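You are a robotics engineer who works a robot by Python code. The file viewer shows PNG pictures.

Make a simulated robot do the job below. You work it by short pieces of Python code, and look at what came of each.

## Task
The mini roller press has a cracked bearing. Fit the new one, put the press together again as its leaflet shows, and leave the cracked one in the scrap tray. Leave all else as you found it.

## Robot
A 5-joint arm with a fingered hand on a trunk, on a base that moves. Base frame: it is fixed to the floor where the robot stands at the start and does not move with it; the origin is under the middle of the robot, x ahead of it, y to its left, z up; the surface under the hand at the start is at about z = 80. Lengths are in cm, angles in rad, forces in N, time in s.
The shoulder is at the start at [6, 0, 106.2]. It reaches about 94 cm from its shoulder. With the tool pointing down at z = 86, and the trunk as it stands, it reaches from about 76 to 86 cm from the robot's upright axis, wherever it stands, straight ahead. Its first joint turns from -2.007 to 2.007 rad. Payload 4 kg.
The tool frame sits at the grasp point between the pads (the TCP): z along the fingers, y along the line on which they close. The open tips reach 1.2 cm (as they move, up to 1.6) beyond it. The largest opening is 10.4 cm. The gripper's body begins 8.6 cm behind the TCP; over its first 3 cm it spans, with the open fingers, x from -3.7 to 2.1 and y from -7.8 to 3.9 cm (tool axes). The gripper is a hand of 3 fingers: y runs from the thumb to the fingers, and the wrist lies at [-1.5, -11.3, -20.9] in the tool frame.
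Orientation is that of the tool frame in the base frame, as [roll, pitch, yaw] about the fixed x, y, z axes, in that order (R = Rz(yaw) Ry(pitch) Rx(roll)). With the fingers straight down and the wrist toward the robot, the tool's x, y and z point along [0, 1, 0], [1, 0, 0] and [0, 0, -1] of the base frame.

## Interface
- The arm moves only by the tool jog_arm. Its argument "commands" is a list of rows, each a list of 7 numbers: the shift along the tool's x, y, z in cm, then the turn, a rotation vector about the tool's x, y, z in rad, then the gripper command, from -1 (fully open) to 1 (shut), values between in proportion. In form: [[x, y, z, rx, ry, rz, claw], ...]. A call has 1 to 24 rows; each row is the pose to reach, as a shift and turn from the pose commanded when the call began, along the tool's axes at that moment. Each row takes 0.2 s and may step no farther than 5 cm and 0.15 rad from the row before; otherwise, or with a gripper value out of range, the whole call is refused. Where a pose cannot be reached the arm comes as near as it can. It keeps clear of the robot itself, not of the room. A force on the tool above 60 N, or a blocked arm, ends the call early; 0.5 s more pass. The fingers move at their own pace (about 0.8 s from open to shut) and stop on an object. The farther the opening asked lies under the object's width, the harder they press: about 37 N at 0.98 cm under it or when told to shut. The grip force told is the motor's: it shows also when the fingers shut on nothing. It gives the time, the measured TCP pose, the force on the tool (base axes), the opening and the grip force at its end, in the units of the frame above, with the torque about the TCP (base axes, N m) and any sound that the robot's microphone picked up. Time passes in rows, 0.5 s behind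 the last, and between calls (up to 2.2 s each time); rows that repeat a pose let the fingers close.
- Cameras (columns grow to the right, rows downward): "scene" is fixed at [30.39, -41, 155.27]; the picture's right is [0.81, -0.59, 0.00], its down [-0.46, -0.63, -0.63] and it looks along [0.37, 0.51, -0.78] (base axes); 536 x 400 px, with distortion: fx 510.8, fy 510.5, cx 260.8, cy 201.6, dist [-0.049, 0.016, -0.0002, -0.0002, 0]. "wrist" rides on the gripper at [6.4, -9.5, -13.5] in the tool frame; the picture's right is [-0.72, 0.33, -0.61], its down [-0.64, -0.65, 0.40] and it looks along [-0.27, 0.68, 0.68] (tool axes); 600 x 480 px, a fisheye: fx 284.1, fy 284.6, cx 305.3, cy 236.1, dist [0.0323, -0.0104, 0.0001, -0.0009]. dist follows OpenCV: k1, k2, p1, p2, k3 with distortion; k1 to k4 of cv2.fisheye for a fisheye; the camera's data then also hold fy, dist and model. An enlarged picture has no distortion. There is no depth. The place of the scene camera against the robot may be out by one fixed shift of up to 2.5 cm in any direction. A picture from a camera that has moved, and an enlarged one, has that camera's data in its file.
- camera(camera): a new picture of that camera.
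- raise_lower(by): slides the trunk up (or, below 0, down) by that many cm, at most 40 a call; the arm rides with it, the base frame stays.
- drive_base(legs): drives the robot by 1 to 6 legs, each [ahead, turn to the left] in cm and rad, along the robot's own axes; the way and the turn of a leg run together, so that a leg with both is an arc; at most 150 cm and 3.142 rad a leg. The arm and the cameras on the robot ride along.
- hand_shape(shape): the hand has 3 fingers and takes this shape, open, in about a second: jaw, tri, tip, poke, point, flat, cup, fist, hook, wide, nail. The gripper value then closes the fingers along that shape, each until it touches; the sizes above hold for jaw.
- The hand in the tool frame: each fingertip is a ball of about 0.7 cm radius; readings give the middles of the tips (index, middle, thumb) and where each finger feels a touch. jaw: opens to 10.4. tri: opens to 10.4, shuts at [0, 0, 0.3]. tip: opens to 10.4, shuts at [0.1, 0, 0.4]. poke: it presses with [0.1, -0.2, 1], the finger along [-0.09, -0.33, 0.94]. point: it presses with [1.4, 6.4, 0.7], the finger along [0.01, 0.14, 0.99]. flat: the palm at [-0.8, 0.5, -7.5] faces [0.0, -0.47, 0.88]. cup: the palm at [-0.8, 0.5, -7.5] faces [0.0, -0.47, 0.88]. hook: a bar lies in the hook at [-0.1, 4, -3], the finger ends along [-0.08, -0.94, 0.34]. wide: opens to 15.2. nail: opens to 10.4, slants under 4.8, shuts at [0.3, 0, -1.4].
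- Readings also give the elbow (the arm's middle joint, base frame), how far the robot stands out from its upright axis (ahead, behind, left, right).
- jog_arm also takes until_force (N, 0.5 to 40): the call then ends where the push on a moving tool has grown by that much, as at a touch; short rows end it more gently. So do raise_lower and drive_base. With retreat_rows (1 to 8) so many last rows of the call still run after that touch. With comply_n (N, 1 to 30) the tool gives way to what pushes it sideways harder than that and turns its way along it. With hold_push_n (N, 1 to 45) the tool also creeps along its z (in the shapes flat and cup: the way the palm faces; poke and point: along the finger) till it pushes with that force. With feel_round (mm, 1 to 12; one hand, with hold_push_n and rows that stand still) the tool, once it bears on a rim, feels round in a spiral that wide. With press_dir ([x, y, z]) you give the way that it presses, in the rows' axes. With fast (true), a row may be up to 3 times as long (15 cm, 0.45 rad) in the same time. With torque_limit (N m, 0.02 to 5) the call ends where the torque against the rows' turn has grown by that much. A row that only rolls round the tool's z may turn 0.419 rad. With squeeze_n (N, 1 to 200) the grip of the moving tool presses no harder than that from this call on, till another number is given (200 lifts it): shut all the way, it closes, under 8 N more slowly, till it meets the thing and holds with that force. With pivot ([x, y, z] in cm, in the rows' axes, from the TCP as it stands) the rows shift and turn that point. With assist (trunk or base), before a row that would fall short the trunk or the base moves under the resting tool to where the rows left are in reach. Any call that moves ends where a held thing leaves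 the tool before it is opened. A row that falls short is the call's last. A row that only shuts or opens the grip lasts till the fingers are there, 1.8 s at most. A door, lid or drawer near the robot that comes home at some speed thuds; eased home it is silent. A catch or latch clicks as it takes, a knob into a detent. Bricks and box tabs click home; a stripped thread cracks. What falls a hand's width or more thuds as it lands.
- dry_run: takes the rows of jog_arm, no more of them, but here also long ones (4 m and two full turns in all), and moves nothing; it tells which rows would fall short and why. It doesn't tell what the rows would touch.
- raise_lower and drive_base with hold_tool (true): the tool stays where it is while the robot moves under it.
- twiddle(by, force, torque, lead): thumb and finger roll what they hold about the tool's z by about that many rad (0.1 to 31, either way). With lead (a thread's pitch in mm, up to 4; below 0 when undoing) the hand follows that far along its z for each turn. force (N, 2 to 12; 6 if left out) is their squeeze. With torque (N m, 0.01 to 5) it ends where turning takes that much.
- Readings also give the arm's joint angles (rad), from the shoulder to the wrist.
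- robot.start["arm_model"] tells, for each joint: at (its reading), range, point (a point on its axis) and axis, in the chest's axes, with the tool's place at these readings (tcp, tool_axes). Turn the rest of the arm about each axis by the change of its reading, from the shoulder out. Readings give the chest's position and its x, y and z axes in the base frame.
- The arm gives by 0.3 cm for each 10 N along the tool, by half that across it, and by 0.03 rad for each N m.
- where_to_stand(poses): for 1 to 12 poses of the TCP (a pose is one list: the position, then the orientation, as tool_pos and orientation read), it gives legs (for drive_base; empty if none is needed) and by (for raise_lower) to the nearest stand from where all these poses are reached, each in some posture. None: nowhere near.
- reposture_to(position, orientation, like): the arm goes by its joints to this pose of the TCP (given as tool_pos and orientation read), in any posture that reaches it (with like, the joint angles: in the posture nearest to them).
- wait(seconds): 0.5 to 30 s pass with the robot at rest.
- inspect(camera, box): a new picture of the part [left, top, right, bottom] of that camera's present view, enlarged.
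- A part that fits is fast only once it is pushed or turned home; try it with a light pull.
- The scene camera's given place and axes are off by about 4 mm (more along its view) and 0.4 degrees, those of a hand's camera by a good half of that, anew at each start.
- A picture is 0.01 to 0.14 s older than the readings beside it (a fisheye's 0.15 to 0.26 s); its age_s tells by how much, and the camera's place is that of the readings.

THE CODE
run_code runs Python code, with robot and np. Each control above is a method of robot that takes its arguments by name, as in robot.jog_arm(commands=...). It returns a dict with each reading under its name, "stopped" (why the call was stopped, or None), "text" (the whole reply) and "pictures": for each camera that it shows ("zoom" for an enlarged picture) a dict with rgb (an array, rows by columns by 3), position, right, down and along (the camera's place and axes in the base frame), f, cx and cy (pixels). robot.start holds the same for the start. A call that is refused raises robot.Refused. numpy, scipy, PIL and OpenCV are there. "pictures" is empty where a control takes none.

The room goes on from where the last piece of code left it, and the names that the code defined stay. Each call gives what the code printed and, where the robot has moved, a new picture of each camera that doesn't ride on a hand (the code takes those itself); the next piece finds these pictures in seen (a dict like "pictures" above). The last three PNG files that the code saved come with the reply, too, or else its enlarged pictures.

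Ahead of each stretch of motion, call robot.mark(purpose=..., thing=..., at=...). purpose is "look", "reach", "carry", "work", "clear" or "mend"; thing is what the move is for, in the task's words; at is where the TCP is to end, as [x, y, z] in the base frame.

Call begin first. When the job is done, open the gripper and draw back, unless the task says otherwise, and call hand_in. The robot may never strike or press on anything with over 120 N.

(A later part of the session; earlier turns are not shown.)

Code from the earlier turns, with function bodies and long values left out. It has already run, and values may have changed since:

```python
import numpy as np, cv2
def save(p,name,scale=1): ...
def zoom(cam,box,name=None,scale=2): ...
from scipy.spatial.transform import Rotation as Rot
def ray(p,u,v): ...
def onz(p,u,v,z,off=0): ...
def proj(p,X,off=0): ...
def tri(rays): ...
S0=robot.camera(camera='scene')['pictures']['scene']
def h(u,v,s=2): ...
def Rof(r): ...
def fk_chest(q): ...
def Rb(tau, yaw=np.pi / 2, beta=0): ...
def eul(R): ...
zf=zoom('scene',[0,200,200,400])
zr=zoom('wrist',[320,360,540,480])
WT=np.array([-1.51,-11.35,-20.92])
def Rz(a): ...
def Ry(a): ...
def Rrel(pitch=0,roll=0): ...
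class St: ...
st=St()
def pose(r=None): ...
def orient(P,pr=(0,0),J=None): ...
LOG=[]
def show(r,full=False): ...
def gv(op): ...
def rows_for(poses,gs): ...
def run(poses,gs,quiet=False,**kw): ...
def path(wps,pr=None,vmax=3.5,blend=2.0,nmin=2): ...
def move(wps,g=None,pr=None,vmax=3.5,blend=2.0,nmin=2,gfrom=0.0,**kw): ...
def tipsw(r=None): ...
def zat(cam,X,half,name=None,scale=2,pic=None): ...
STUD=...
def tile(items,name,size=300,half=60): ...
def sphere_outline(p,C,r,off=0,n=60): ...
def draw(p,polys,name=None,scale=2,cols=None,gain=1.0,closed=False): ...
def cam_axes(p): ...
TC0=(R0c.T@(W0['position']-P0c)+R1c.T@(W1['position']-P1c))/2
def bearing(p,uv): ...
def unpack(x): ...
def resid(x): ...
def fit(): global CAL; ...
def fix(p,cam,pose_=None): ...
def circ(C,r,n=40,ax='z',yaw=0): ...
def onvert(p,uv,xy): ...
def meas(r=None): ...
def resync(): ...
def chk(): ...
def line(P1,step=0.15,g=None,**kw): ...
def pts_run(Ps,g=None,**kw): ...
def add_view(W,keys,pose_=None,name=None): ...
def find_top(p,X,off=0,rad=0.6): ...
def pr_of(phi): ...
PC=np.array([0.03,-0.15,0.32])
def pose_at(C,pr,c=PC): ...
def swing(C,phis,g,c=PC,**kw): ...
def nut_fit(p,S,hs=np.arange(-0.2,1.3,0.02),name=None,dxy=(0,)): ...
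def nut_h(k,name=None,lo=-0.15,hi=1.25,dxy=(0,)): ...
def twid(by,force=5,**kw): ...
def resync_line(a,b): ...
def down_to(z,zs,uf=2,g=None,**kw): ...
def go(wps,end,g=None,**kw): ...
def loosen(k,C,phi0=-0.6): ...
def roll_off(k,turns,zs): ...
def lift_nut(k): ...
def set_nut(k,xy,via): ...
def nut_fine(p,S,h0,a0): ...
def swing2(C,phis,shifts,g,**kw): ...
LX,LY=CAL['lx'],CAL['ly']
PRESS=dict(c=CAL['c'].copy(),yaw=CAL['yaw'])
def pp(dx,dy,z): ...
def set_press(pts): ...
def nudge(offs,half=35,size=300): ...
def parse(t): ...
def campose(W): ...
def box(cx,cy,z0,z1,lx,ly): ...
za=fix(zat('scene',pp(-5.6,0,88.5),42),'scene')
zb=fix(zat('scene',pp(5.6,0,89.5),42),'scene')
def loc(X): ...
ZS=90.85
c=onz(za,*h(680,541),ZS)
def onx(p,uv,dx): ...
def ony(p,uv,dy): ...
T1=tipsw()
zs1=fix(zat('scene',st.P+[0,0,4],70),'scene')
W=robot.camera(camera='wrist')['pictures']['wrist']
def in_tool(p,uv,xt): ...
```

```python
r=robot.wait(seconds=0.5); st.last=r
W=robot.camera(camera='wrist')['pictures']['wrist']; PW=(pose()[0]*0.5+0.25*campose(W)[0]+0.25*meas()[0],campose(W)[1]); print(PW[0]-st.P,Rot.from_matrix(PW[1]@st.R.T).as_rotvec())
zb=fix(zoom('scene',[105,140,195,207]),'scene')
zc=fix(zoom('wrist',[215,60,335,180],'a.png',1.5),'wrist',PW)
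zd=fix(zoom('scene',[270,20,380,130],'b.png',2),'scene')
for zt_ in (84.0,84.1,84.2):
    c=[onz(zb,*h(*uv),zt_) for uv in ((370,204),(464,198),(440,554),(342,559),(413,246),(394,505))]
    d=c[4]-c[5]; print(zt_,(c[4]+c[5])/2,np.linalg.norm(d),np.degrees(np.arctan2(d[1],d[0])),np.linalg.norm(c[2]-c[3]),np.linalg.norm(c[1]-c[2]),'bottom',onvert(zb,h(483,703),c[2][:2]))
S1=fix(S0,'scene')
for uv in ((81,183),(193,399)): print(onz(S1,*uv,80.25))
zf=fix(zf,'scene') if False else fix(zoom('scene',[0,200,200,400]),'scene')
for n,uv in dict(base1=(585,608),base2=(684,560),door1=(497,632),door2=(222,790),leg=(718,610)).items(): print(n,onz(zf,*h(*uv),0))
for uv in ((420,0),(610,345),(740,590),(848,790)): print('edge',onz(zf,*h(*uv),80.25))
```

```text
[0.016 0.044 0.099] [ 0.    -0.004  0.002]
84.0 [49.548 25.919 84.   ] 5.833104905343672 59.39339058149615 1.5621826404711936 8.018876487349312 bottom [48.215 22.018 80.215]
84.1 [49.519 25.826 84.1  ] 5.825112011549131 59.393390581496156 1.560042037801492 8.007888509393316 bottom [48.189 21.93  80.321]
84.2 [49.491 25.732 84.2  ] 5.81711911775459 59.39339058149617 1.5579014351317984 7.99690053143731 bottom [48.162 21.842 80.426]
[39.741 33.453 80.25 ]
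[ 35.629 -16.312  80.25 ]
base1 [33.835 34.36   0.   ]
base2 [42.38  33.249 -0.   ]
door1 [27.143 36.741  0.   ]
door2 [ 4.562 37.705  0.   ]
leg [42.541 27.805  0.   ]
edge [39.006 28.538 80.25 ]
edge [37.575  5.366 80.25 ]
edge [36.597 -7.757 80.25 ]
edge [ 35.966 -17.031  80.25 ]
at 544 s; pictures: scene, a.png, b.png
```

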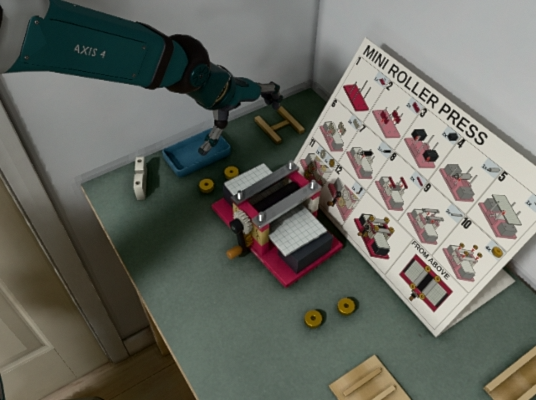

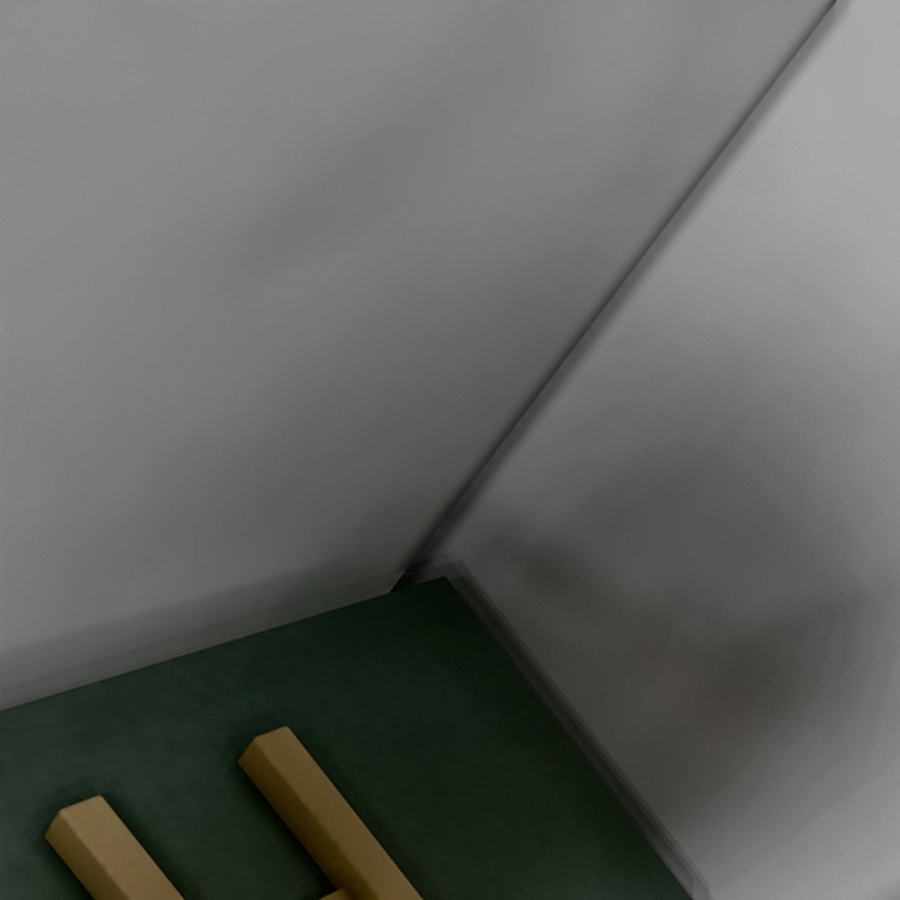

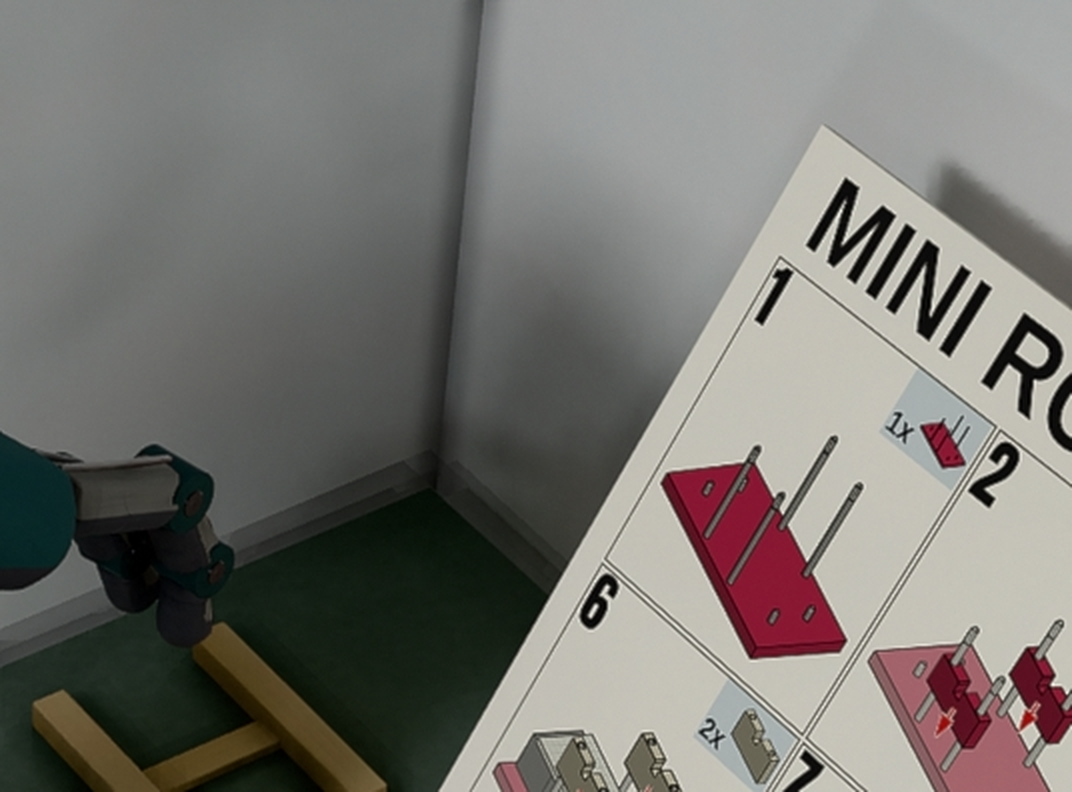

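```python
print('table corner',tri([ray(zc,*h(444,576,1.5)),ray(zd,*h(433,488))]))
def vplane(p,uvs,s):
    ds=[ray(p,*h(*uv,s))[1] for uv in uvs]; d=np.mean([q[:2]/np.linalg.norm(q[:2]) for q in ds],0); return p['position'][:2],d,[np.degrees(np.arctan2(q[1],q[0])) for q in ds]
o1,d1,a1=vplane(zc,[(393,590),(835,2)],1.5); o2,d2,a2=vplane(zd,[(439,450),(482,2)],2)
t=np.linalg.solve(np.stack([d1,-d2],1),o2-o1); print('wall corner',o1+t[0]*d1,a1,a2)
def solve_phi(C,yaw,J=None,c=PC):
    from scipy.optimize import brentq
    def R_(phi):
        pr=pr_of(phi); P=np.array(C,float)
        for _ in range(4): R=orient(P,pr,J); P=np.array(C)-R@c
        return P,R
    f=lambda phi: np.arctan2(*R_(phi)[1][1::-1,1])-yaw
    phi=brentq(f,-0.92,0.92); P,R=R_(phi); Wr=P+R@WT; J=st.J if J is None else J
    return phi,P,R,np.linalg.norm(Wr[:2]-J),np.degrees(np.arccos(-R[2,2])),Wr[2]
NB=np.array([49.52,25.85,84.08])
phi,P,R,dist,tau,wz=solve_phi(NB-[0,0,1.0],np.radians(59.4)); print(np.degrees(phi),P,dist,tau,wz)
for n,q in dict(idx=(0,5.7,0.4),pip=(0.9,6.1,-4.5),back=(2.1,3.9,-8.6),back2=(2.1,3.0,-11.6),cam=(8.5,-9.5,-13.5)).items(): print(n,P+R@np.array(q))
for J in ((10,-54),(10,-57),(10,-60),(12,-57)):
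    print(J)
    for n,C in dict(strapL=pp(0,2.9,90.4),strapR=pp(0,-2.9,90.4),capF=pp(5.63,0,89.4),capN=pp(-5.63,0,89.4),roller=pp(-1.7,0,88.2)).items():
        phi,P,R,dist,tau,wz=solve_phi(C,np.pi/2+PRESS['yaw'],np.array(J,float)); print('  ',n,'phi %.1f tau %.1f dist %.1f wz %.1f'%(np.degrees(phi),tau,dist,wz))
q=[0,1.2,0,0.035,0,0,0]; pts=fk_chest(q)[2]; print('max reach',np.linalg.norm(pts[5]-pts[1]))
```

```text
table corner (array([96.707, 29.872, 80.04 ]), [0.06470287695757548, 0.06470287695759222])
wall corner [98.005 31.185] [np.float64(17.08843866550746), np.float64(17.1374133235531)] [np.float64(46.6134389459933), np.float64(46.64874000100332)]
27.588207593484093 [49.512 26.029 83.386] 37.4640054036893 23.194055263407055 103.20991930993645
idx [52.549 30.855 83.018]
pip [50.379 32.603 87.168]
back [46.92  32.093 90.464]
back2 [45.445 31.92  93.221]
cam [33.374 24.536 92.447]
(10, -54)
   strapL phi 43.2 tau 45.0 dist 62.1 wz 106.5
   strapR phi 45.9 tau 51.2 dist 56.8 wz 104.9
   capF phi 47.1 tau 54.3 dist 62.3 wz 103.0
   capN phi 41.6 tau 42.1 dist 56.7 wz 106.2
   roller phi 43.7 tau 46.0 dist 58.6 wz 104.1
(10, -57)
   strapL phi 41.9 tau 42.5 dist 64.9 wz 107.1
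   strapR phi 44.5 tau 47.8 dist 59.6 wz 105.8
   capF phi 45.8 tau 50.8 dist 65.1 wz 104.0
   capN phi 40.3 tau 39.7 dist 59.5 wz 106.7
   roller phi 42.3 tau 43.4 dist 61.4 wz 104.7
(10, -60)
   strapL phi 40.7 tau 40.3 dist 67.6 wz 107.6
   strapR phi 43.2 tau 45.0 dist 62.4 wz 106.5
   capF phi 44.5 tau 47.8 dist 67.8 wz 104.8
   capN phi 39.0 tau 37.7 dist 62.3 wz 107.2
   roller phi 41.0 tau 41.0 dist 64.2 wz 105.2
(12, -57)
   strapL phi 40.9 tau 40.7 dist 63.9 wz 107.5
   strapR phi 43.5 tau 45.7 dist 58.7 wz 106.3
   capF phi 44.9 tau 48.6 dist 64.1 wz 104.6
   capN phi 39.2 tau 37.9 dist 58.6 wz 107.1
   roller phi 41.3 tau 41.4 dist 60.5 wz 105.1
max reach 69.5108730416486
at 544 s; pictures: none, as the robot has not moved
```

```python
def meas(r=None):
    r=r or st.last
    p,R,_=fk_chest(r['joint angles']); Pf=st.chest+st.cR@p; Rf=st.cR@R
    P,Rm=pose(r)
    return 0.4*Pf+0.6*P, Rot.from_matrix(np.array([Rf,Rm])).mean(weights=[0.4,0.6]).as_matrix()
def look(t=0.5):
    """let the arm settle, then a wrist picture with the best estimate of the tool's pose"""
    if t: st.last=robot.wait(seconds=t)
    W=robot.camera(camera='wrist')['pictures']['wrist']; Pc,Rc=campose(W); Pm,Rm=meas()
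    st.W=W; st.PW=(0.65*Pm+0.35*Pc,Rot.from_matrix(np.array([Rm,Rc])).mean().as_matrix())
    print('est-cmd',st.PW[0]-st.P,Rot.from_matrix(st.PW[1]@st.R.T).as_rotvec())
    return W
def wz(X,half): return fix(zat('wrist',X,half,pic=st.W),'wrist',st.PW)
def sz(X,half): return fix(zat('scene',X,half),'scene')
def obox(c,yaw,l,w,z0,z1):
    a=np.array([np.cos(yaw),np.sin(yaw),0]); b=np.array([-a[1],a[0],0]); c=np.array([c[0],c[1],0.])
    q=[c+sa*l/2*a+sb*w/2*b for sa,sb in ((-1,-1),(1,-1),(1,1),(-1,1))]
    top=[v+[0,0,z1] for v in q]; bot=[v+[0,0,z0] for v in q]
    return [np.array(top+top[:1]),np.array(bot+bot[:1])]+[np.array([t,u]) for t,u in zip(top,bot)]
def over(p,polys,name,scale=1.5,gain=1.2,tips=False):
    L=[proj(p,q) for q in polys]; cols=[(0,255,0)]*len(L)
    if tips:
        T=np.array(st.last['fingertips'])@st.PW[1].T+st.PW[0]
        L+=[sphere_outline(p,t,0.7) for t in T[[0,2]]]; cols+=[(255,255,0)]*2
    return draw(p,L,name,scale,cols,gain)
PC=np.array([0.02,-0.1,0.31])
C=np.array([NB[0],NB[1],83.62]); phiN=solve_phi(C,np.radians(59.4),c=PC)[0]
robot.mark(purpose='reach',thing='new bearing',at=[49.5,26.0,83.9])
show(robot.hand_shape(shape='tip')); st.g=-1.
P,R=pose_at(C+[0,0,3.0],pr_of(phiN),PC)
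r=move([[52,23.5,93],P+[0,0,2],P],g=gv(9.3),pr=pr_of(phiN),blend=3)
W=look(); save(W,'a.png',1.5)
bx=obox(NB,np.radians(59.4),8.0,1.56,80.25,84.08)
over(wz(NB,85),bx,'b.png',tips=True)
over(sz(NB+[0,0,2],50),bx,'c.png',2,tips=True)
```

```text
clock: 545.1 | tool_pos: [64.81, 13.06, 95.6] | orientation: [3.135, 0.002, 1.765] | contact_force: [-0.8, -0.9, -0.9] | wrist_torque: [-0.03, -0.05, 0.02] | finger_gap: 10.25 | finger_force: 0.0 | fingertips: [[-0.02, 5.91, 0.25], [-0.91, -0.23, -4.33], [0.2, -6.09, 0.06]]
clock: 547.6 | tool_pos: [49.4, 25.96, 86.86] | orientation: [3.141, 0.407, 2.608] | contact_force: [-0.9, 0.9, 0.7] | wrist_torque: [0.0, -0.01, 0.01] | finger_gap: 8.92 | finger_force: 0.0 | fingertips: [[0.12, 5.44, 0.3], [-0.88, -0.32, -4.7], [0.0, -5.38, 0.35]] | joints allow a turn about the tool's z of: [0.0, 0.0]
est-cmd [ 0.016 -0.035 -0.066] [ 0.    -0.001 -0.001]
at 548 s; pictures: scene, a.png, b.png, c.png
```

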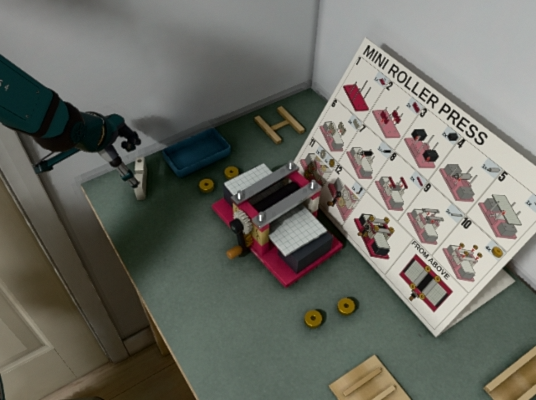

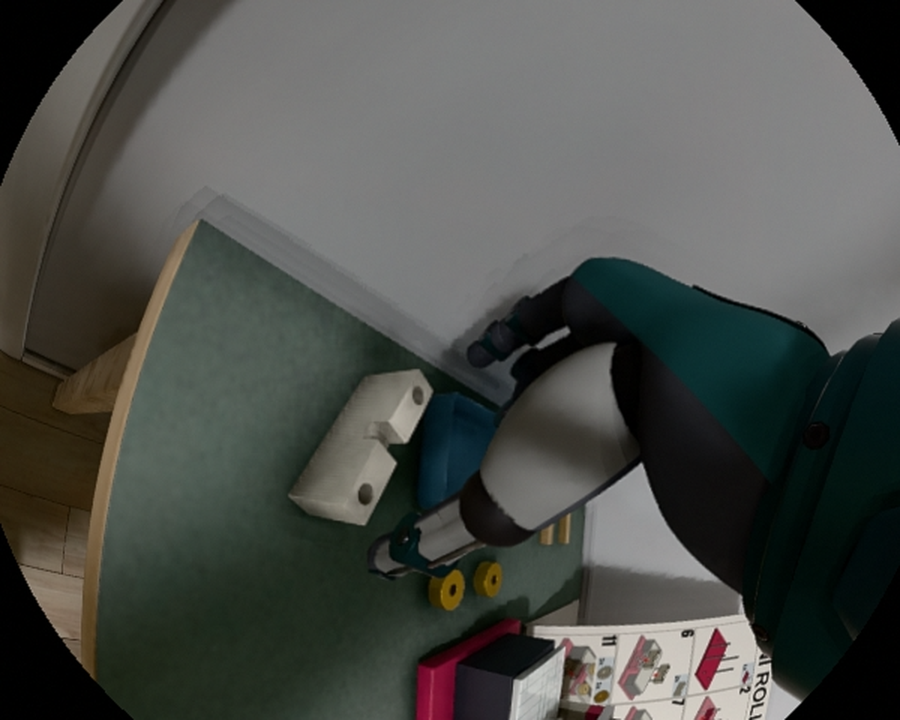

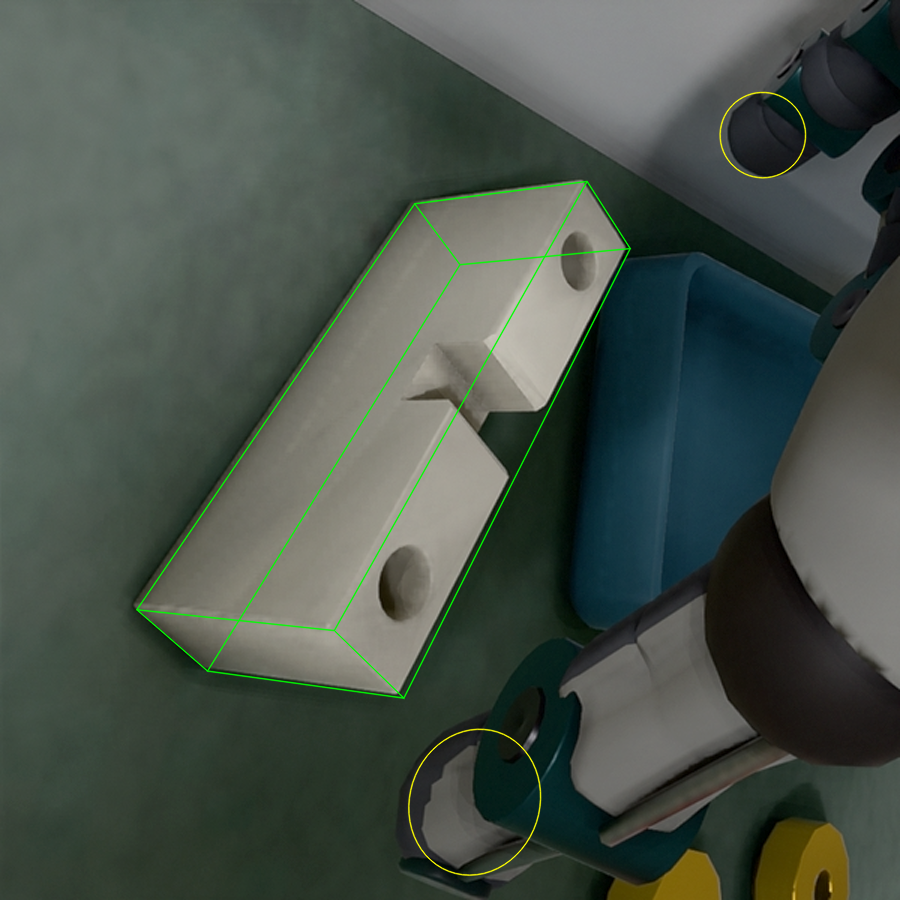

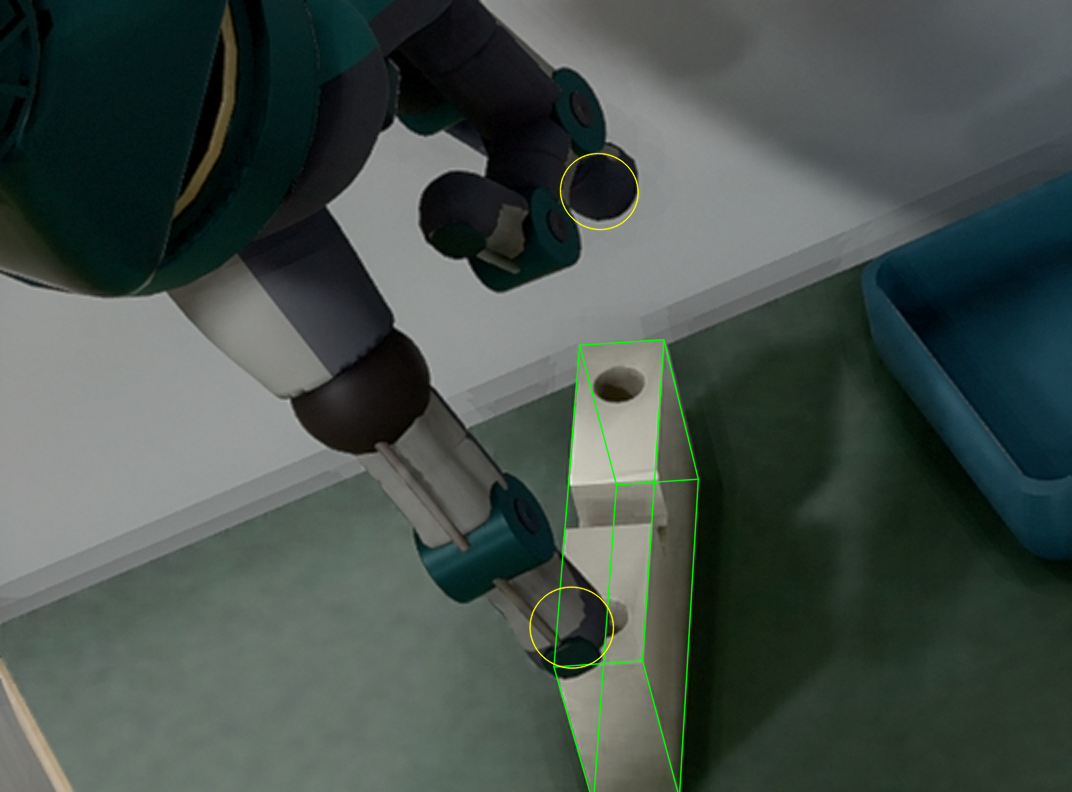

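```python
P,R=pose_at(C,pr_of(phiN),PC)
r=line(P,step=0.5,until_force=3,quiet=True); print(r['stopped'])
if not r['stopped']:
    r=pts_run([P]*4,g=gv(6.0),squeeze_n=10)
    robot.mark(purpose='carry',thing='new bearing',at=[47.5,-30,84])
    r=pts_run([P+[0,0,dz] for dz in (0.2,0.6,1.2,2.0,2.6)],until_force=5)
    W=look()
    bx=obox(NB,np.radians(59.4),8.0,1.56,80.25+2.6,84.08+2.6)
    over(wz(NB+[0,0,2],85),bx,'b.png',tips=True)
    over(sz(NB+[0,0,2],50),bx,'c.png',2,tips=True)
```

```text
None
clock: 551.4 | tool_pos: [49.53, 26.1, 83.85] | orientation: [3.14, 0.404, 2.608] | contact_force: [0.1, 0.3, 0.2] | mean force: [-0.04, 0.01, 0.1] | wrist_torque: [0.03, -0.01, 0.01] | finger_gap: 7.59 | finger_force: 9.5 | fingertips: [[-0.04, 4.41, 0.35], [-0.89, -0.3, -5.59], [-0.02, -4.49, 0.35]] | touch: [[0.04, 3.99, 0.39], -, [-0.03, -3.94, 0.33]] | joints allow a turn about the tool's z of: [0.0, 0.0]
clock: 553.0 | tool_pos: [49.45, 26.05, 86.48] | orientation: [3.14, 0.407, 2.607] | contact_force: [-0.1, 0.1, -0.8] | wrist_torque: [-0.01, 0.01, -0.04] | finger_gap: 7.6 | finger_force: 10.3 | fingertips: [[-0.04, 4.41, 0.35], [-0.82, -0.21, -5.76], [-0.02, -4.49, 0.35]] | touch: [[0.07, 3.98, 0.32], -, [0.0, -4.0, 0.32]] | joints allow a turn about the tool's z of: [0.0, 0.0]
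est-cmd [ 0.024 -0.021 -0.052] [ 0.001 -0.001 -0.   ]
at 553 s; pictures: scene, b.png, c.png
```

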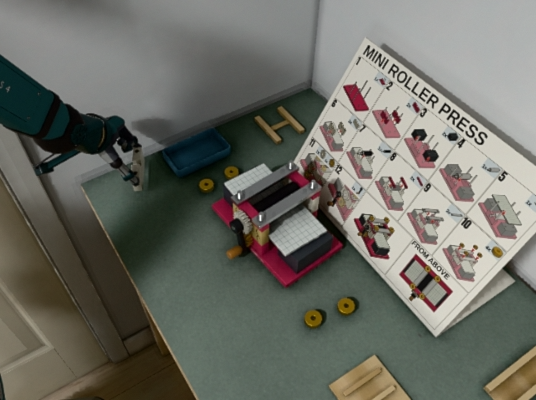

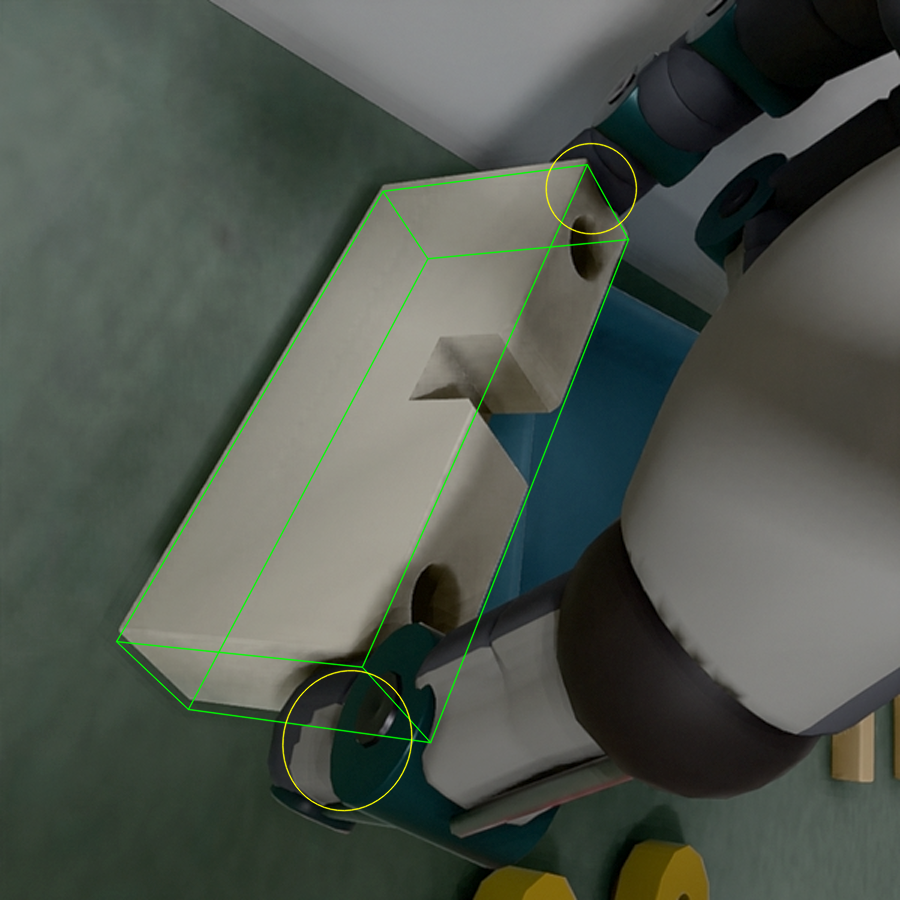

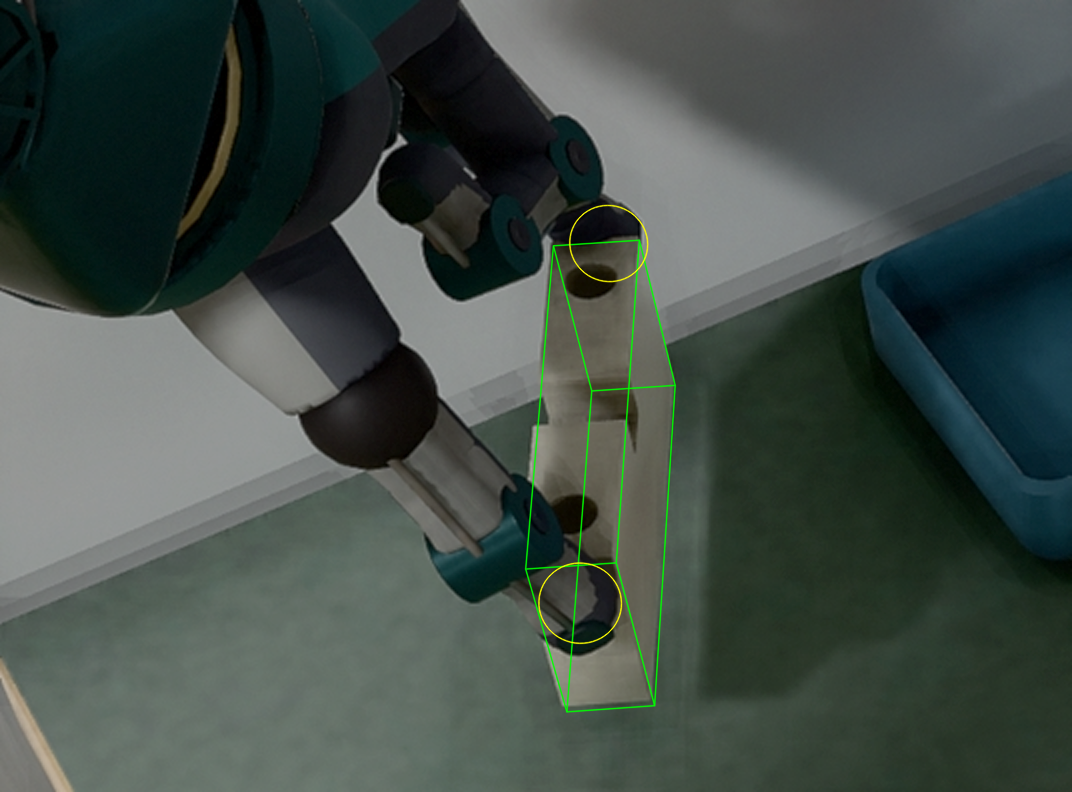

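```python
for n,uv,z in (('card a',(335,600),81),('card b',(420,670),81),('easel',(328,450),80.3),('easel2',(418,692),80.3)): print(n,onz(zr,*h(*uv),z))
poses,_=path([[48.5,23,94],[47.5,5,100]],blend=4)
print(robot.dry_run(commands=rows_for(poses,[st.g]*len(poses)))['text'])
r=move([[48.5,23,94],[47.5,5,100]],blend=4,vmax=3)
W=look(); save(W,'a.png',1.6); print(st.last['text'])
```

```text
card a [ 67.011 -59.374  81.   ]
card b [ 65.942 -72.634  81.   ]
easel [ 77.727 -61.61   80.3  ]
easel2 [ 64.606 -73.316  80.3  ]
every row is in reach
fingertips at the last pose, as now bent (base frame): [[51.2, 7.5, 99.6], [46.4, 6.2, 105.6], [43.9, 2.3, 99.7]]
clock: 556.4 | tool_pos: [47.6, 5.18, 99.87] | orientation: [3.138, 0.407, 2.19] | contact_force: [-0.4, 0.4, -1.3] | wrist_torque: [0.0, 0.03, -0.03] | finger_gap: 7.64 | finger_force: 10.3 | fingertips: [[-0.04, 4.41, 0.35], [-0.82, -0.21, -5.76], [-0.02, -4.49, 0.35]] | touch: [[-0.05, 3.99, 0.36], -, [0.03, -4.03, 0.28]] | joints allow a turn about the tool's z of: [0.0, 0.0]
est-cmd [ 0.107  0.071 -0.102] [ 0.001 -0.004 -0.001]
clock: 556.9
tool_pos: [47.6, 5.18, 99.85]
orientation: [3.137, 0.406, 2.191]
contact_force: [0.7, 0.0, -0.3]
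mean force: [-0.01, -0.01, -0.76]
wrist_torque: [0.02, 0.0, 0.01]
finger_gap: 7.64
finger_force: 10.2
shape: tip
fingertips: [[-0.04, 4.41, 0.35], [-0.82, -0.21, -5.76], [-0.02, -4.49, 0.35]]
touch: [[-0.07, 3.9, 0.39], -, [-0.05, -3.97, 0.26]]
joint angles: [-0.138, -0.127, 0.0, 2.419, 0.0, 0.099, -0.62]
elbow: [5.53, -0.08, 140.0]
trunk travel left (down, up): [-57.5, 41.5]
robot x, y, heading: [-0.11, 0.11, 0.007]
stands out: [52.3, 28.6, 32.6, 32.6]
chest position: [0.1, 0.02, 106.22]
chest axes: [[1.0, 0.0022, 0.0], [-0.0022, 1.0, -0.0001], [0.0, 0.0001, 1.0]]
at 557 s; pictures: scene, a.png
```

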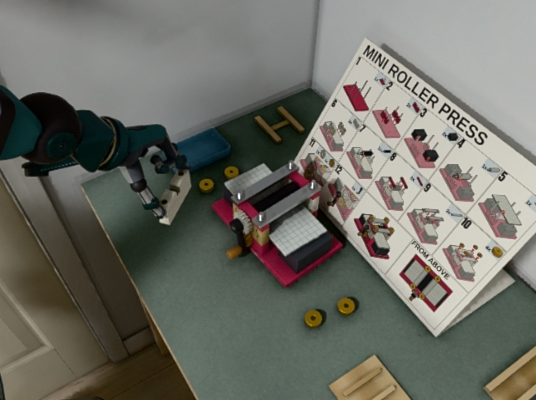

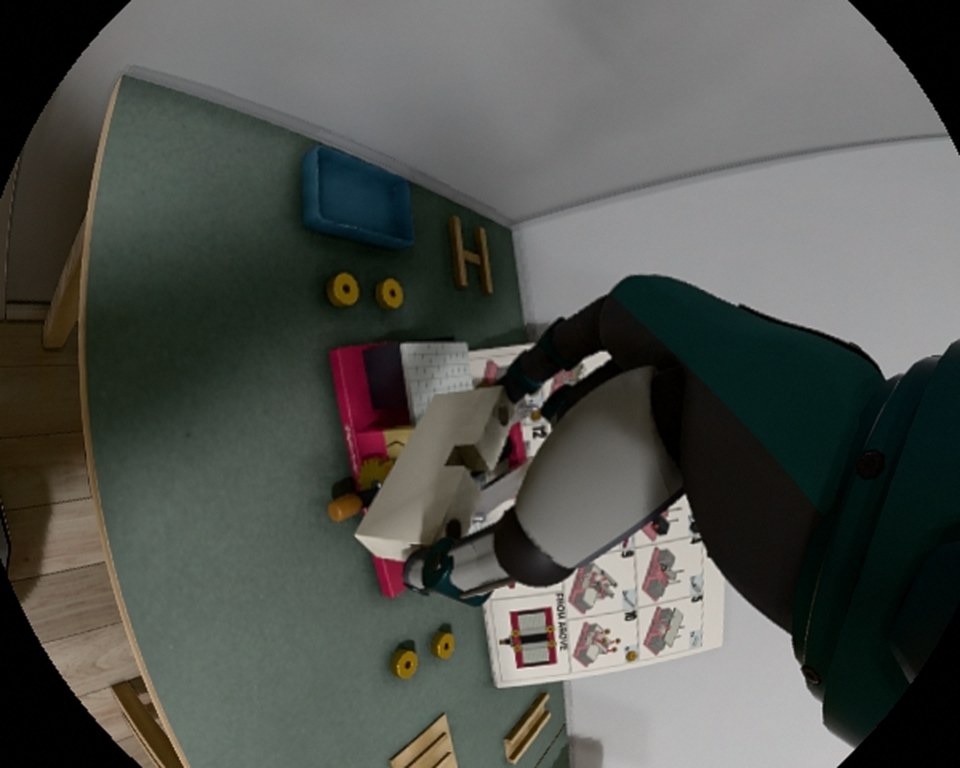

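```python
zl=fix(zoom('wrist',[40,380,150,480],'a.png',1.5),'wrist',st.PW)
Wf=fix(W,'wrist',st.PW)
for uv in ((112,686),(138,677),(44,346),(62,348)): print(onz(Wf,*h(*uv,1.6),0))
for uv in ((82,400),(110,580),(150,690),(185,765)): print('edge',onz(Wf,*h(*uv,1.6),80.25))
D=[];ch=[]
for t in LOG:
    d=parse(t)
    if 'joint angles' in d:
        p,R,_=fk_chest(d['joint angles']); cR=np.array(d['chest axes']).T
        D.append(np.r_[np.array(d['tool_pos'])-(cR@p+d['chest position']),Rot.from_matrix(Rof(d)@(cR@R).T).as_rotvec()]); ch.append([d['clock'],*d['chest position'],cR[1,0]*1000])
D=np.array(D); print(D.mean(0),D.std(0)); print(np.array(ch)[::6])
```

```text
[ 37.628 -45.812   0.   ]
[ 44.704 -46.263   0.   ]
[42.377 28.401  0.   ]
[46.615 27.674  0.   ]
edge [37.738 10.83  80.25 ]
edge [36.942  0.408 80.25 ]
edge [36.635 -7.155 80.25 ]
edge [ 36.209 -13.527  80.25 ]
[ 0.025 -0.018  0.002 -0.    -0.    -0.   ] [0.09  0.084 0.07  0.001 0.001 0.001]
[[  0.9   -0.04   0.04 106.19   0.  ]
 [ 22.1   -0.02   0.04 106.19   0.  ]
 [ 68.1   -0.03   0.04 106.19  -0.1 ]
 [146.2   -0.03   0.04 106.19  -0.1 ]
 [157.9   -0.04   0.03 106.19   0.  ]
 [172.    -0.06  -0.08 106.21   0.  ]
 [268.    -0.06  -0.08 106.21   0.  ]
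 [280.2   -0.07  -0.07 106.21   0.  ]
 [303.3   -0.01  -0.02 106.26   0.  ]
 [338.    -0.02   0.07 106.15   2.3 ]
 [401.6   -0.02   0.08 106.16   2.2 ]
 [420.9   -0.02   0.08 106.15   2.2 ]
 [436.3    0.09  -0.11 106.18   2.3 ]
 [515.7    0.11   0.02 106.22   2.1 ]
 [541.1    0.1    0.03 106.22   2.3 ]
 [551.4    0.1    0.03 106.22   2.2 ]]
at 557 s; pictures: a.png
```

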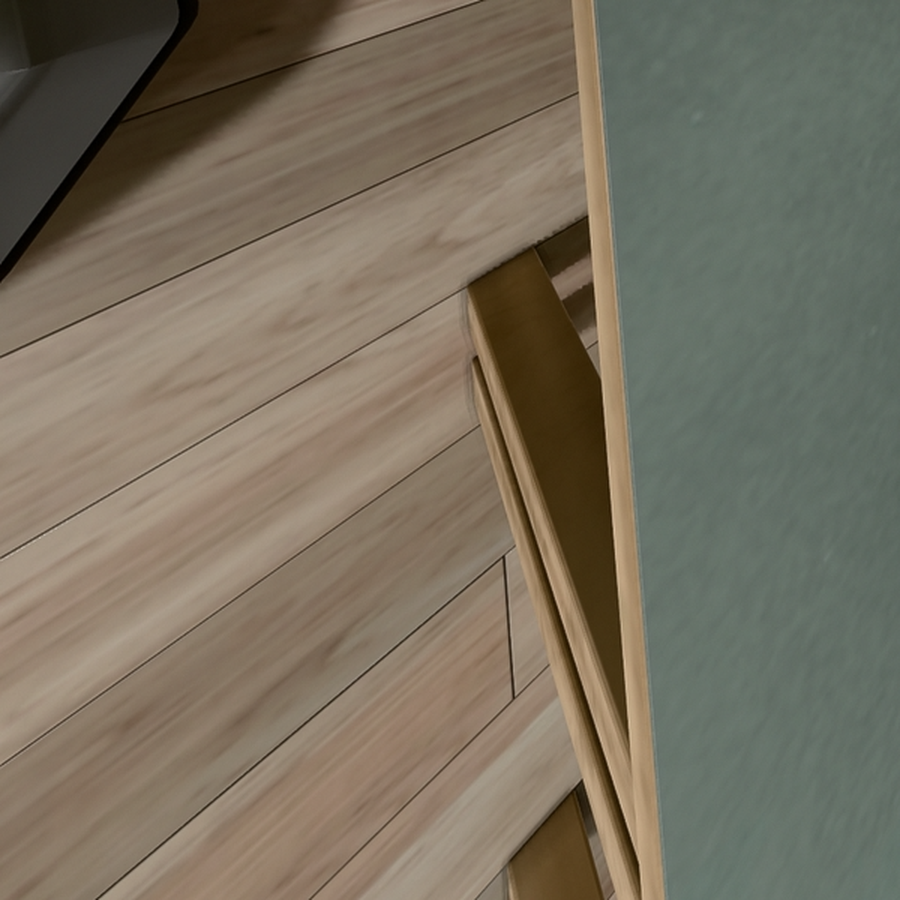

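```python
for uv in ((470,290),(535,245),(473,358),(510,865),(575,790)): print('leg',onz(zl,*h(*uv,1.5),0))
zq=fix(zoom('wrist',[0,200,70,440]),'wrist',st.PW)
polys=[circ([0,0,z],28.6,n=120) for z in (5,20,30)]
im=draw(zq,[proj(zq,q[(q[:,0]>8)]) [np.argsort(q[(q[:,0]>8)][:,1])] for q in polys],'a.png',1.6,[(0,255,0),(255,255,0),(255,0,0)],1.5)
```

```text
leg [ 37.45 -46.38   0.  ]
leg [ 41.83  -45.965   0.   ]
leg [ 36.904 -53.081  -0.   ]
leg [  33.761 -102.259   -0.   ]
leg [  38.09  -102.399    0.   ]
at 557 s; pictures: a.png
```

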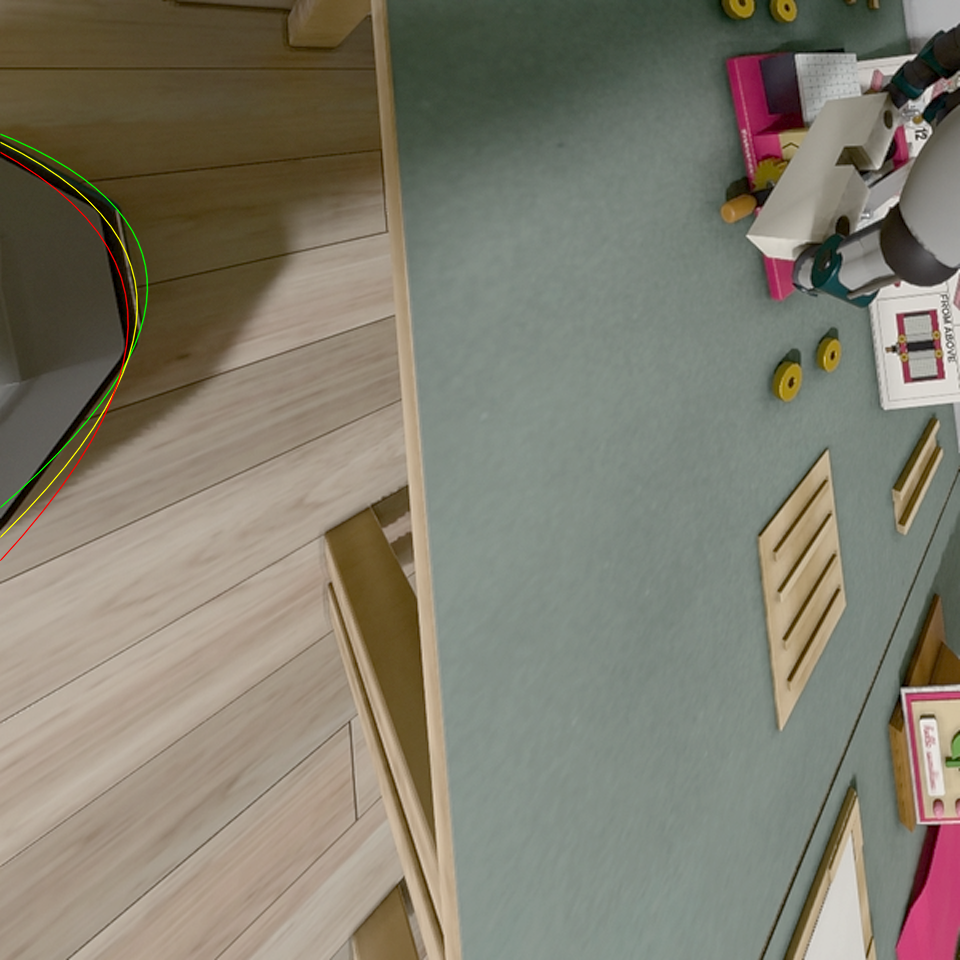

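```python
def base_sync():
    r=st.last; st.cR=np.array(r['chest axes']).T; st.chest=np.array(r['chest position'],float)
    st.J=(st.chest+st.cR@np.array([6.,0,0]))[:2]; st.hd=np.arctan2(st.cR[1,0],st.cR[0,0])
    P,R=meas(); st.P=P; st.R=orient(P,st.pr)
    print('base',st.chest,np.degrees(st.hd),'J',st.J,'tool',P,'rot err',Rot.from_matrix(R@st.R.T).as_rotvec())
robot.mark(purpose='carry',thing='new bearing, to the stand right of the press',at=[50,-32,100])
r=robot.drive_base(legs=[[0,-np.pi/2]]); show(r); base_sync()
W=look(); save(W,'a.png',1.5)
```

```text
clock: 561.2 | tool_pos: [5.03, -47.45, 100.06] | orientation: [3.136, 0.407, 0.618] | contact_force: [-0.7, -0.3, -0.2] | wrist_torque: [0.01, 0.02, -0.02] | finger_gap: 7.5 | finger_force: 10.2 | fingertips: [[-0.04, 4.41, 0.35], [-0.82, -0.21, -5.76], [0.07, -4.46, 0.25]] | touch: [[-0.02, 3.99, 0.41], -, [0.08, -4.0, 0.28]]
base [  0.12  -0.02 106.22] -90.00572957793221 J [ 0.119 -6.02 ] tool [  5.034 -47.465  99.997] rot err [-0.004 -0.001  0.001]
est-cmd [-0.023 -0.009  0.02 ] [-0.004 -0.     0.001]
at 562 s; pictures: scene, a.png
```

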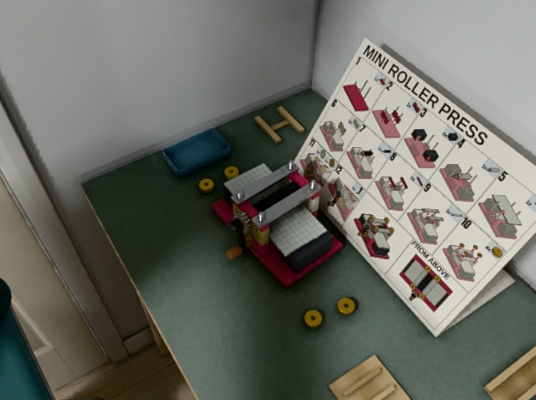

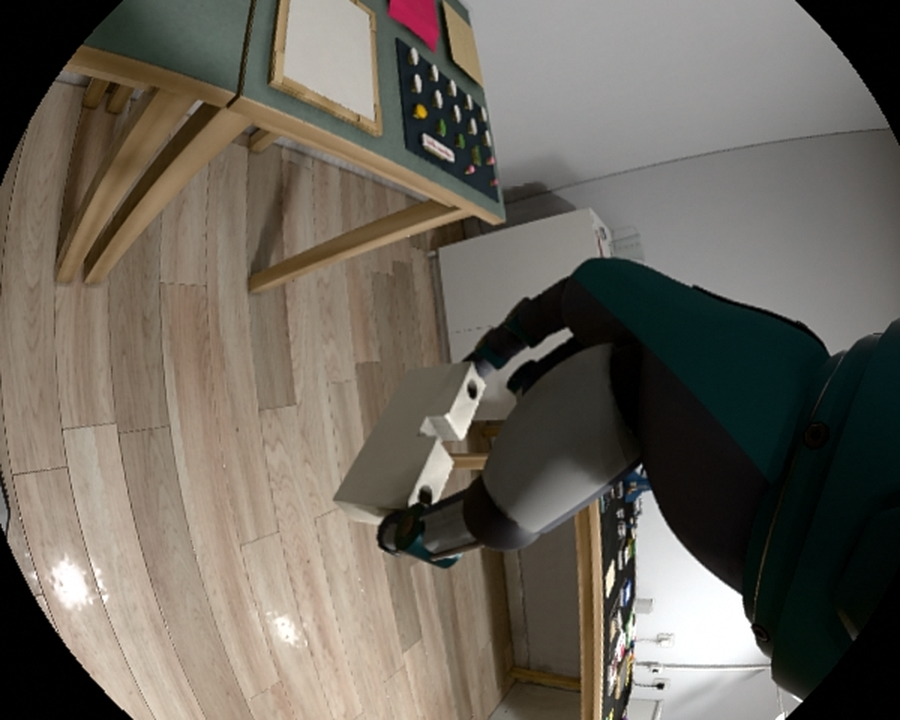

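```python
Wf=fix(W,'wrist',st.PW)
far=[onz(Wf,*h(*uv,1.5),0) for uv in ((430,260),(440,360),(512,680),(450,462),(85,283),(57,280),(250,292))]
print(np.array(far))
if max(p[1] for p in far[:4])<-135:
    r=robot.drive_base(legs=[[62.8,0]]); show(r); base_sync()
    if not r['stopped'] and st.chest[0]<1.2:
        r=robot.drive_base(legs=[[0,np.radians(20)-st.hd],[5.5,0]]); show(r); base_sync()
        W=look(); save(W,'a.png',1.5)
```

```text
[[  51.826 -203.774    0.   ]
 [   3.663 -199.004    0.   ]
 [-205.47  -219.211    0.   ]
 [ -43.957 -193.572    0.   ]
 [  37.323  -54.004    0.   ]
 [  38.236  -46.715    0.   ]
 [  34.367 -103.236   -0.   ]]
clock: 565.3 | tool_pos: [4.57, -110.05, 99.84] | orientation: [3.138, 0.41, 0.614] | contact_force: [-0.7, 0.4, -0.7] | wrist_torque: [-0.01, 0.0, -0.03] | finger_gap: 7.47 | finger_force: 10.0 | fingertips: [[-0.04, 4.41, 0.35], [-0.82, -0.21, -5.76], [-0.02, -4.47, 0.3]] | touch: [[-0.01, 4.0, 0.38], -, [0.05, -4.05, 0.38]]
base [ -0.13 -62.4  106.08] -90.18907538605151 J [ -0.15 -68.4 ] tool [   4.602 -110.018   99.858] rot err [-0.006  0.001  0.001]
clock: 570.9 | tool_pos: [48.2, -40.34, 99.88] | orientation: [3.139, 0.408, 2.526] | contact_force: [-1.0, -0.1, -0.8] | wrist_torque: [-0.01, -0.01, 0.04] | finger_gap: 7.7 | finger_force: 9.7 | fingertips: [[-0.04, 4.41, 0.35], [-0.82, -0.21, -5.76], [-0.02, -4.47, 0.3]] | touch: [[0.02, 4.08, 0.35], -, [-0.02, -3.9, 0.42]]
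base [  5.04 -60.69 106.16] 19.335472482615405 J [ 10.702 -58.703] tool [ 48.196 -40.337  99.882] rot err [ 0.    -0.003  0.   ]
est-cmd [0.069 0.06  0.094] [ 0.001 -0.004 -0.   ]
at 571 s; pictures: scene, a.png
```

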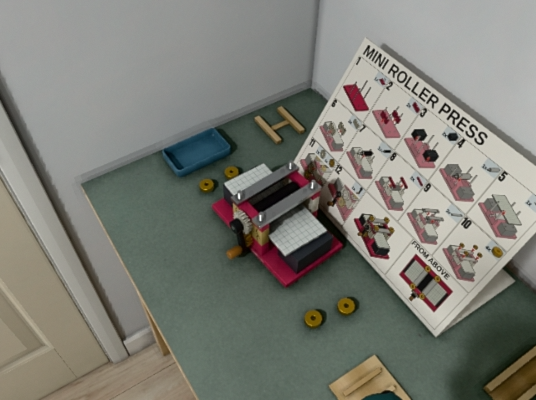

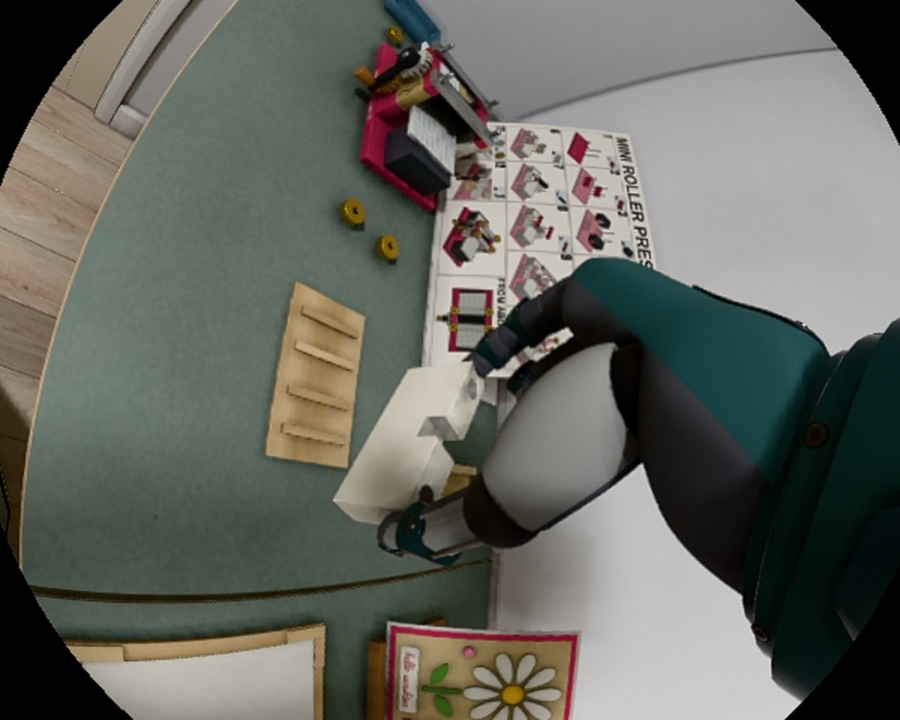

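```python
def trim(bias=None):
    """take a steady orientation error out of the next move"""
    if bias is None: bias=0.8*Rot.from_matrix(st.PW[1]@st.R.T).as_rotvec()
    st.R=Rot.from_rotvec(bias).as_matrix()@st.R
st.P=st.PW[0].copy(); trim()
zz=[wz(STUD[k],22) for k in STUD]; tile([(z,proj(z,STUD[k])[0]) for z,k in zip(zz,STUD)],'a.png',half=80)
PC=np.array([0.0,-0.04,0.33])
PHI={}
for n,C in dict(strapL=pp(0,2.92,90.45),strapR=pp(0,-2.92,90.45),capF=pp(5.63,0,89.5),capN=pp(-5.63,0,89.5),roller=pp(-1.7,0,88.2),bear=pp(-5.63,0,88.3)).items():
    phi,P,R,dist,tau,wz_=solve_phi(C,np.pi/2+PRESS['yaw'],c=PC); PHI[n]=phi; print(n,'phi %.1f tau %.1f dist %.1f'%(np.degrees(phi),tau,dist))
SPOT=dict(new=np.array([51.0,-19.5,83.62]),old=np.array([45.5,-19,83.62]),roller=np.array([39.2,-29.5,82.1]),strapL=np.array([45,10.5,80.9]),strapR=np.array([45,4.2,80.9]),capF=np.array([44,-6.5,81.0]),capN=np.array([49.3,-6,81.0]))
for n,C in SPOT.items():
    phi=PHI.get(n,PHI['bear']); P,R=pose_at(C,pr_of(phi),PC)
    t=robot.dry_run(commands=rows_for([(P,R)],[0]))['text'].split('\n')[0]
    print(n,'u %.1f'%np.degrees(np.arctan2(R[1,1],R[0,1])),'cam',P+R@TC0,t)
```

```text
strapL phi 40.8 tau 40.7 dist 66.0
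strapR phi 43.4 tau 45.5 dist 60.7
capF phi 44.8 tau 48.4 dist 66.2
capN phi 39.2 tau 38.0 dist 60.7
roller phi 41.3 tau 41.4 dist 62.5
bear phi 39.2 tau 38.0 dist 60.7
new u 85.5 cam [ 36.608 -27.848  90.599] every row is in reach
old u 90.2 cam [ 31.84  -28.497  90.599] every row is in reach
roller u 90.1 cam [ 25.131 -38.979  88.243] would fall short: row 1 (row 1: joint 3 at its end (1 is at the shoulder); short by 14.8 cm and 0.454 rad; the last pose is in reach with the trunk moved by 10.0 cm; with assist the robot looks for a place from which the rows are in reach)
strapL u 106.1 cam [34.165 -2.466 87.223] would fall short: row 1 (row 1: the arm can't take that pose from this posture; short by 50.7 cm and 0.873 rad; another posture of the arm reaches the last pose; with assist the robot looks for a place from which the rows are in reach)
strapR u 106.8 cam [33.856 -9.037 86.008] would fall short: row 1 (row 1: the arm can't take that pose from this posture; short by 43.8 cm and 0.873 rad; another posture of the arm reaches the last pose; with assist the robot looks for a place from which the rows are in reach)
capF u 104.6 cam [ 32.134 -19.363  85.388] would fall short: row 1 (row 1: the arm can't take that pose from this posture; short by 33.0 cm and 0.82 rad; another posture of the arm reaches the last pose; with assist the robot looks for a place from which the rows are in reach)
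capN u 94.8 cam [ 36.443 -16.559  87.979] would fall short: row 1 (row 1: the arm can't take that pose from this posture; short by 31.9 cm and 0.593 rad; another posture of the arm reaches the last pose; with assist the robot looks for a place from which the rows are in reach)
at 571 s; pictures: scene, a.png
```

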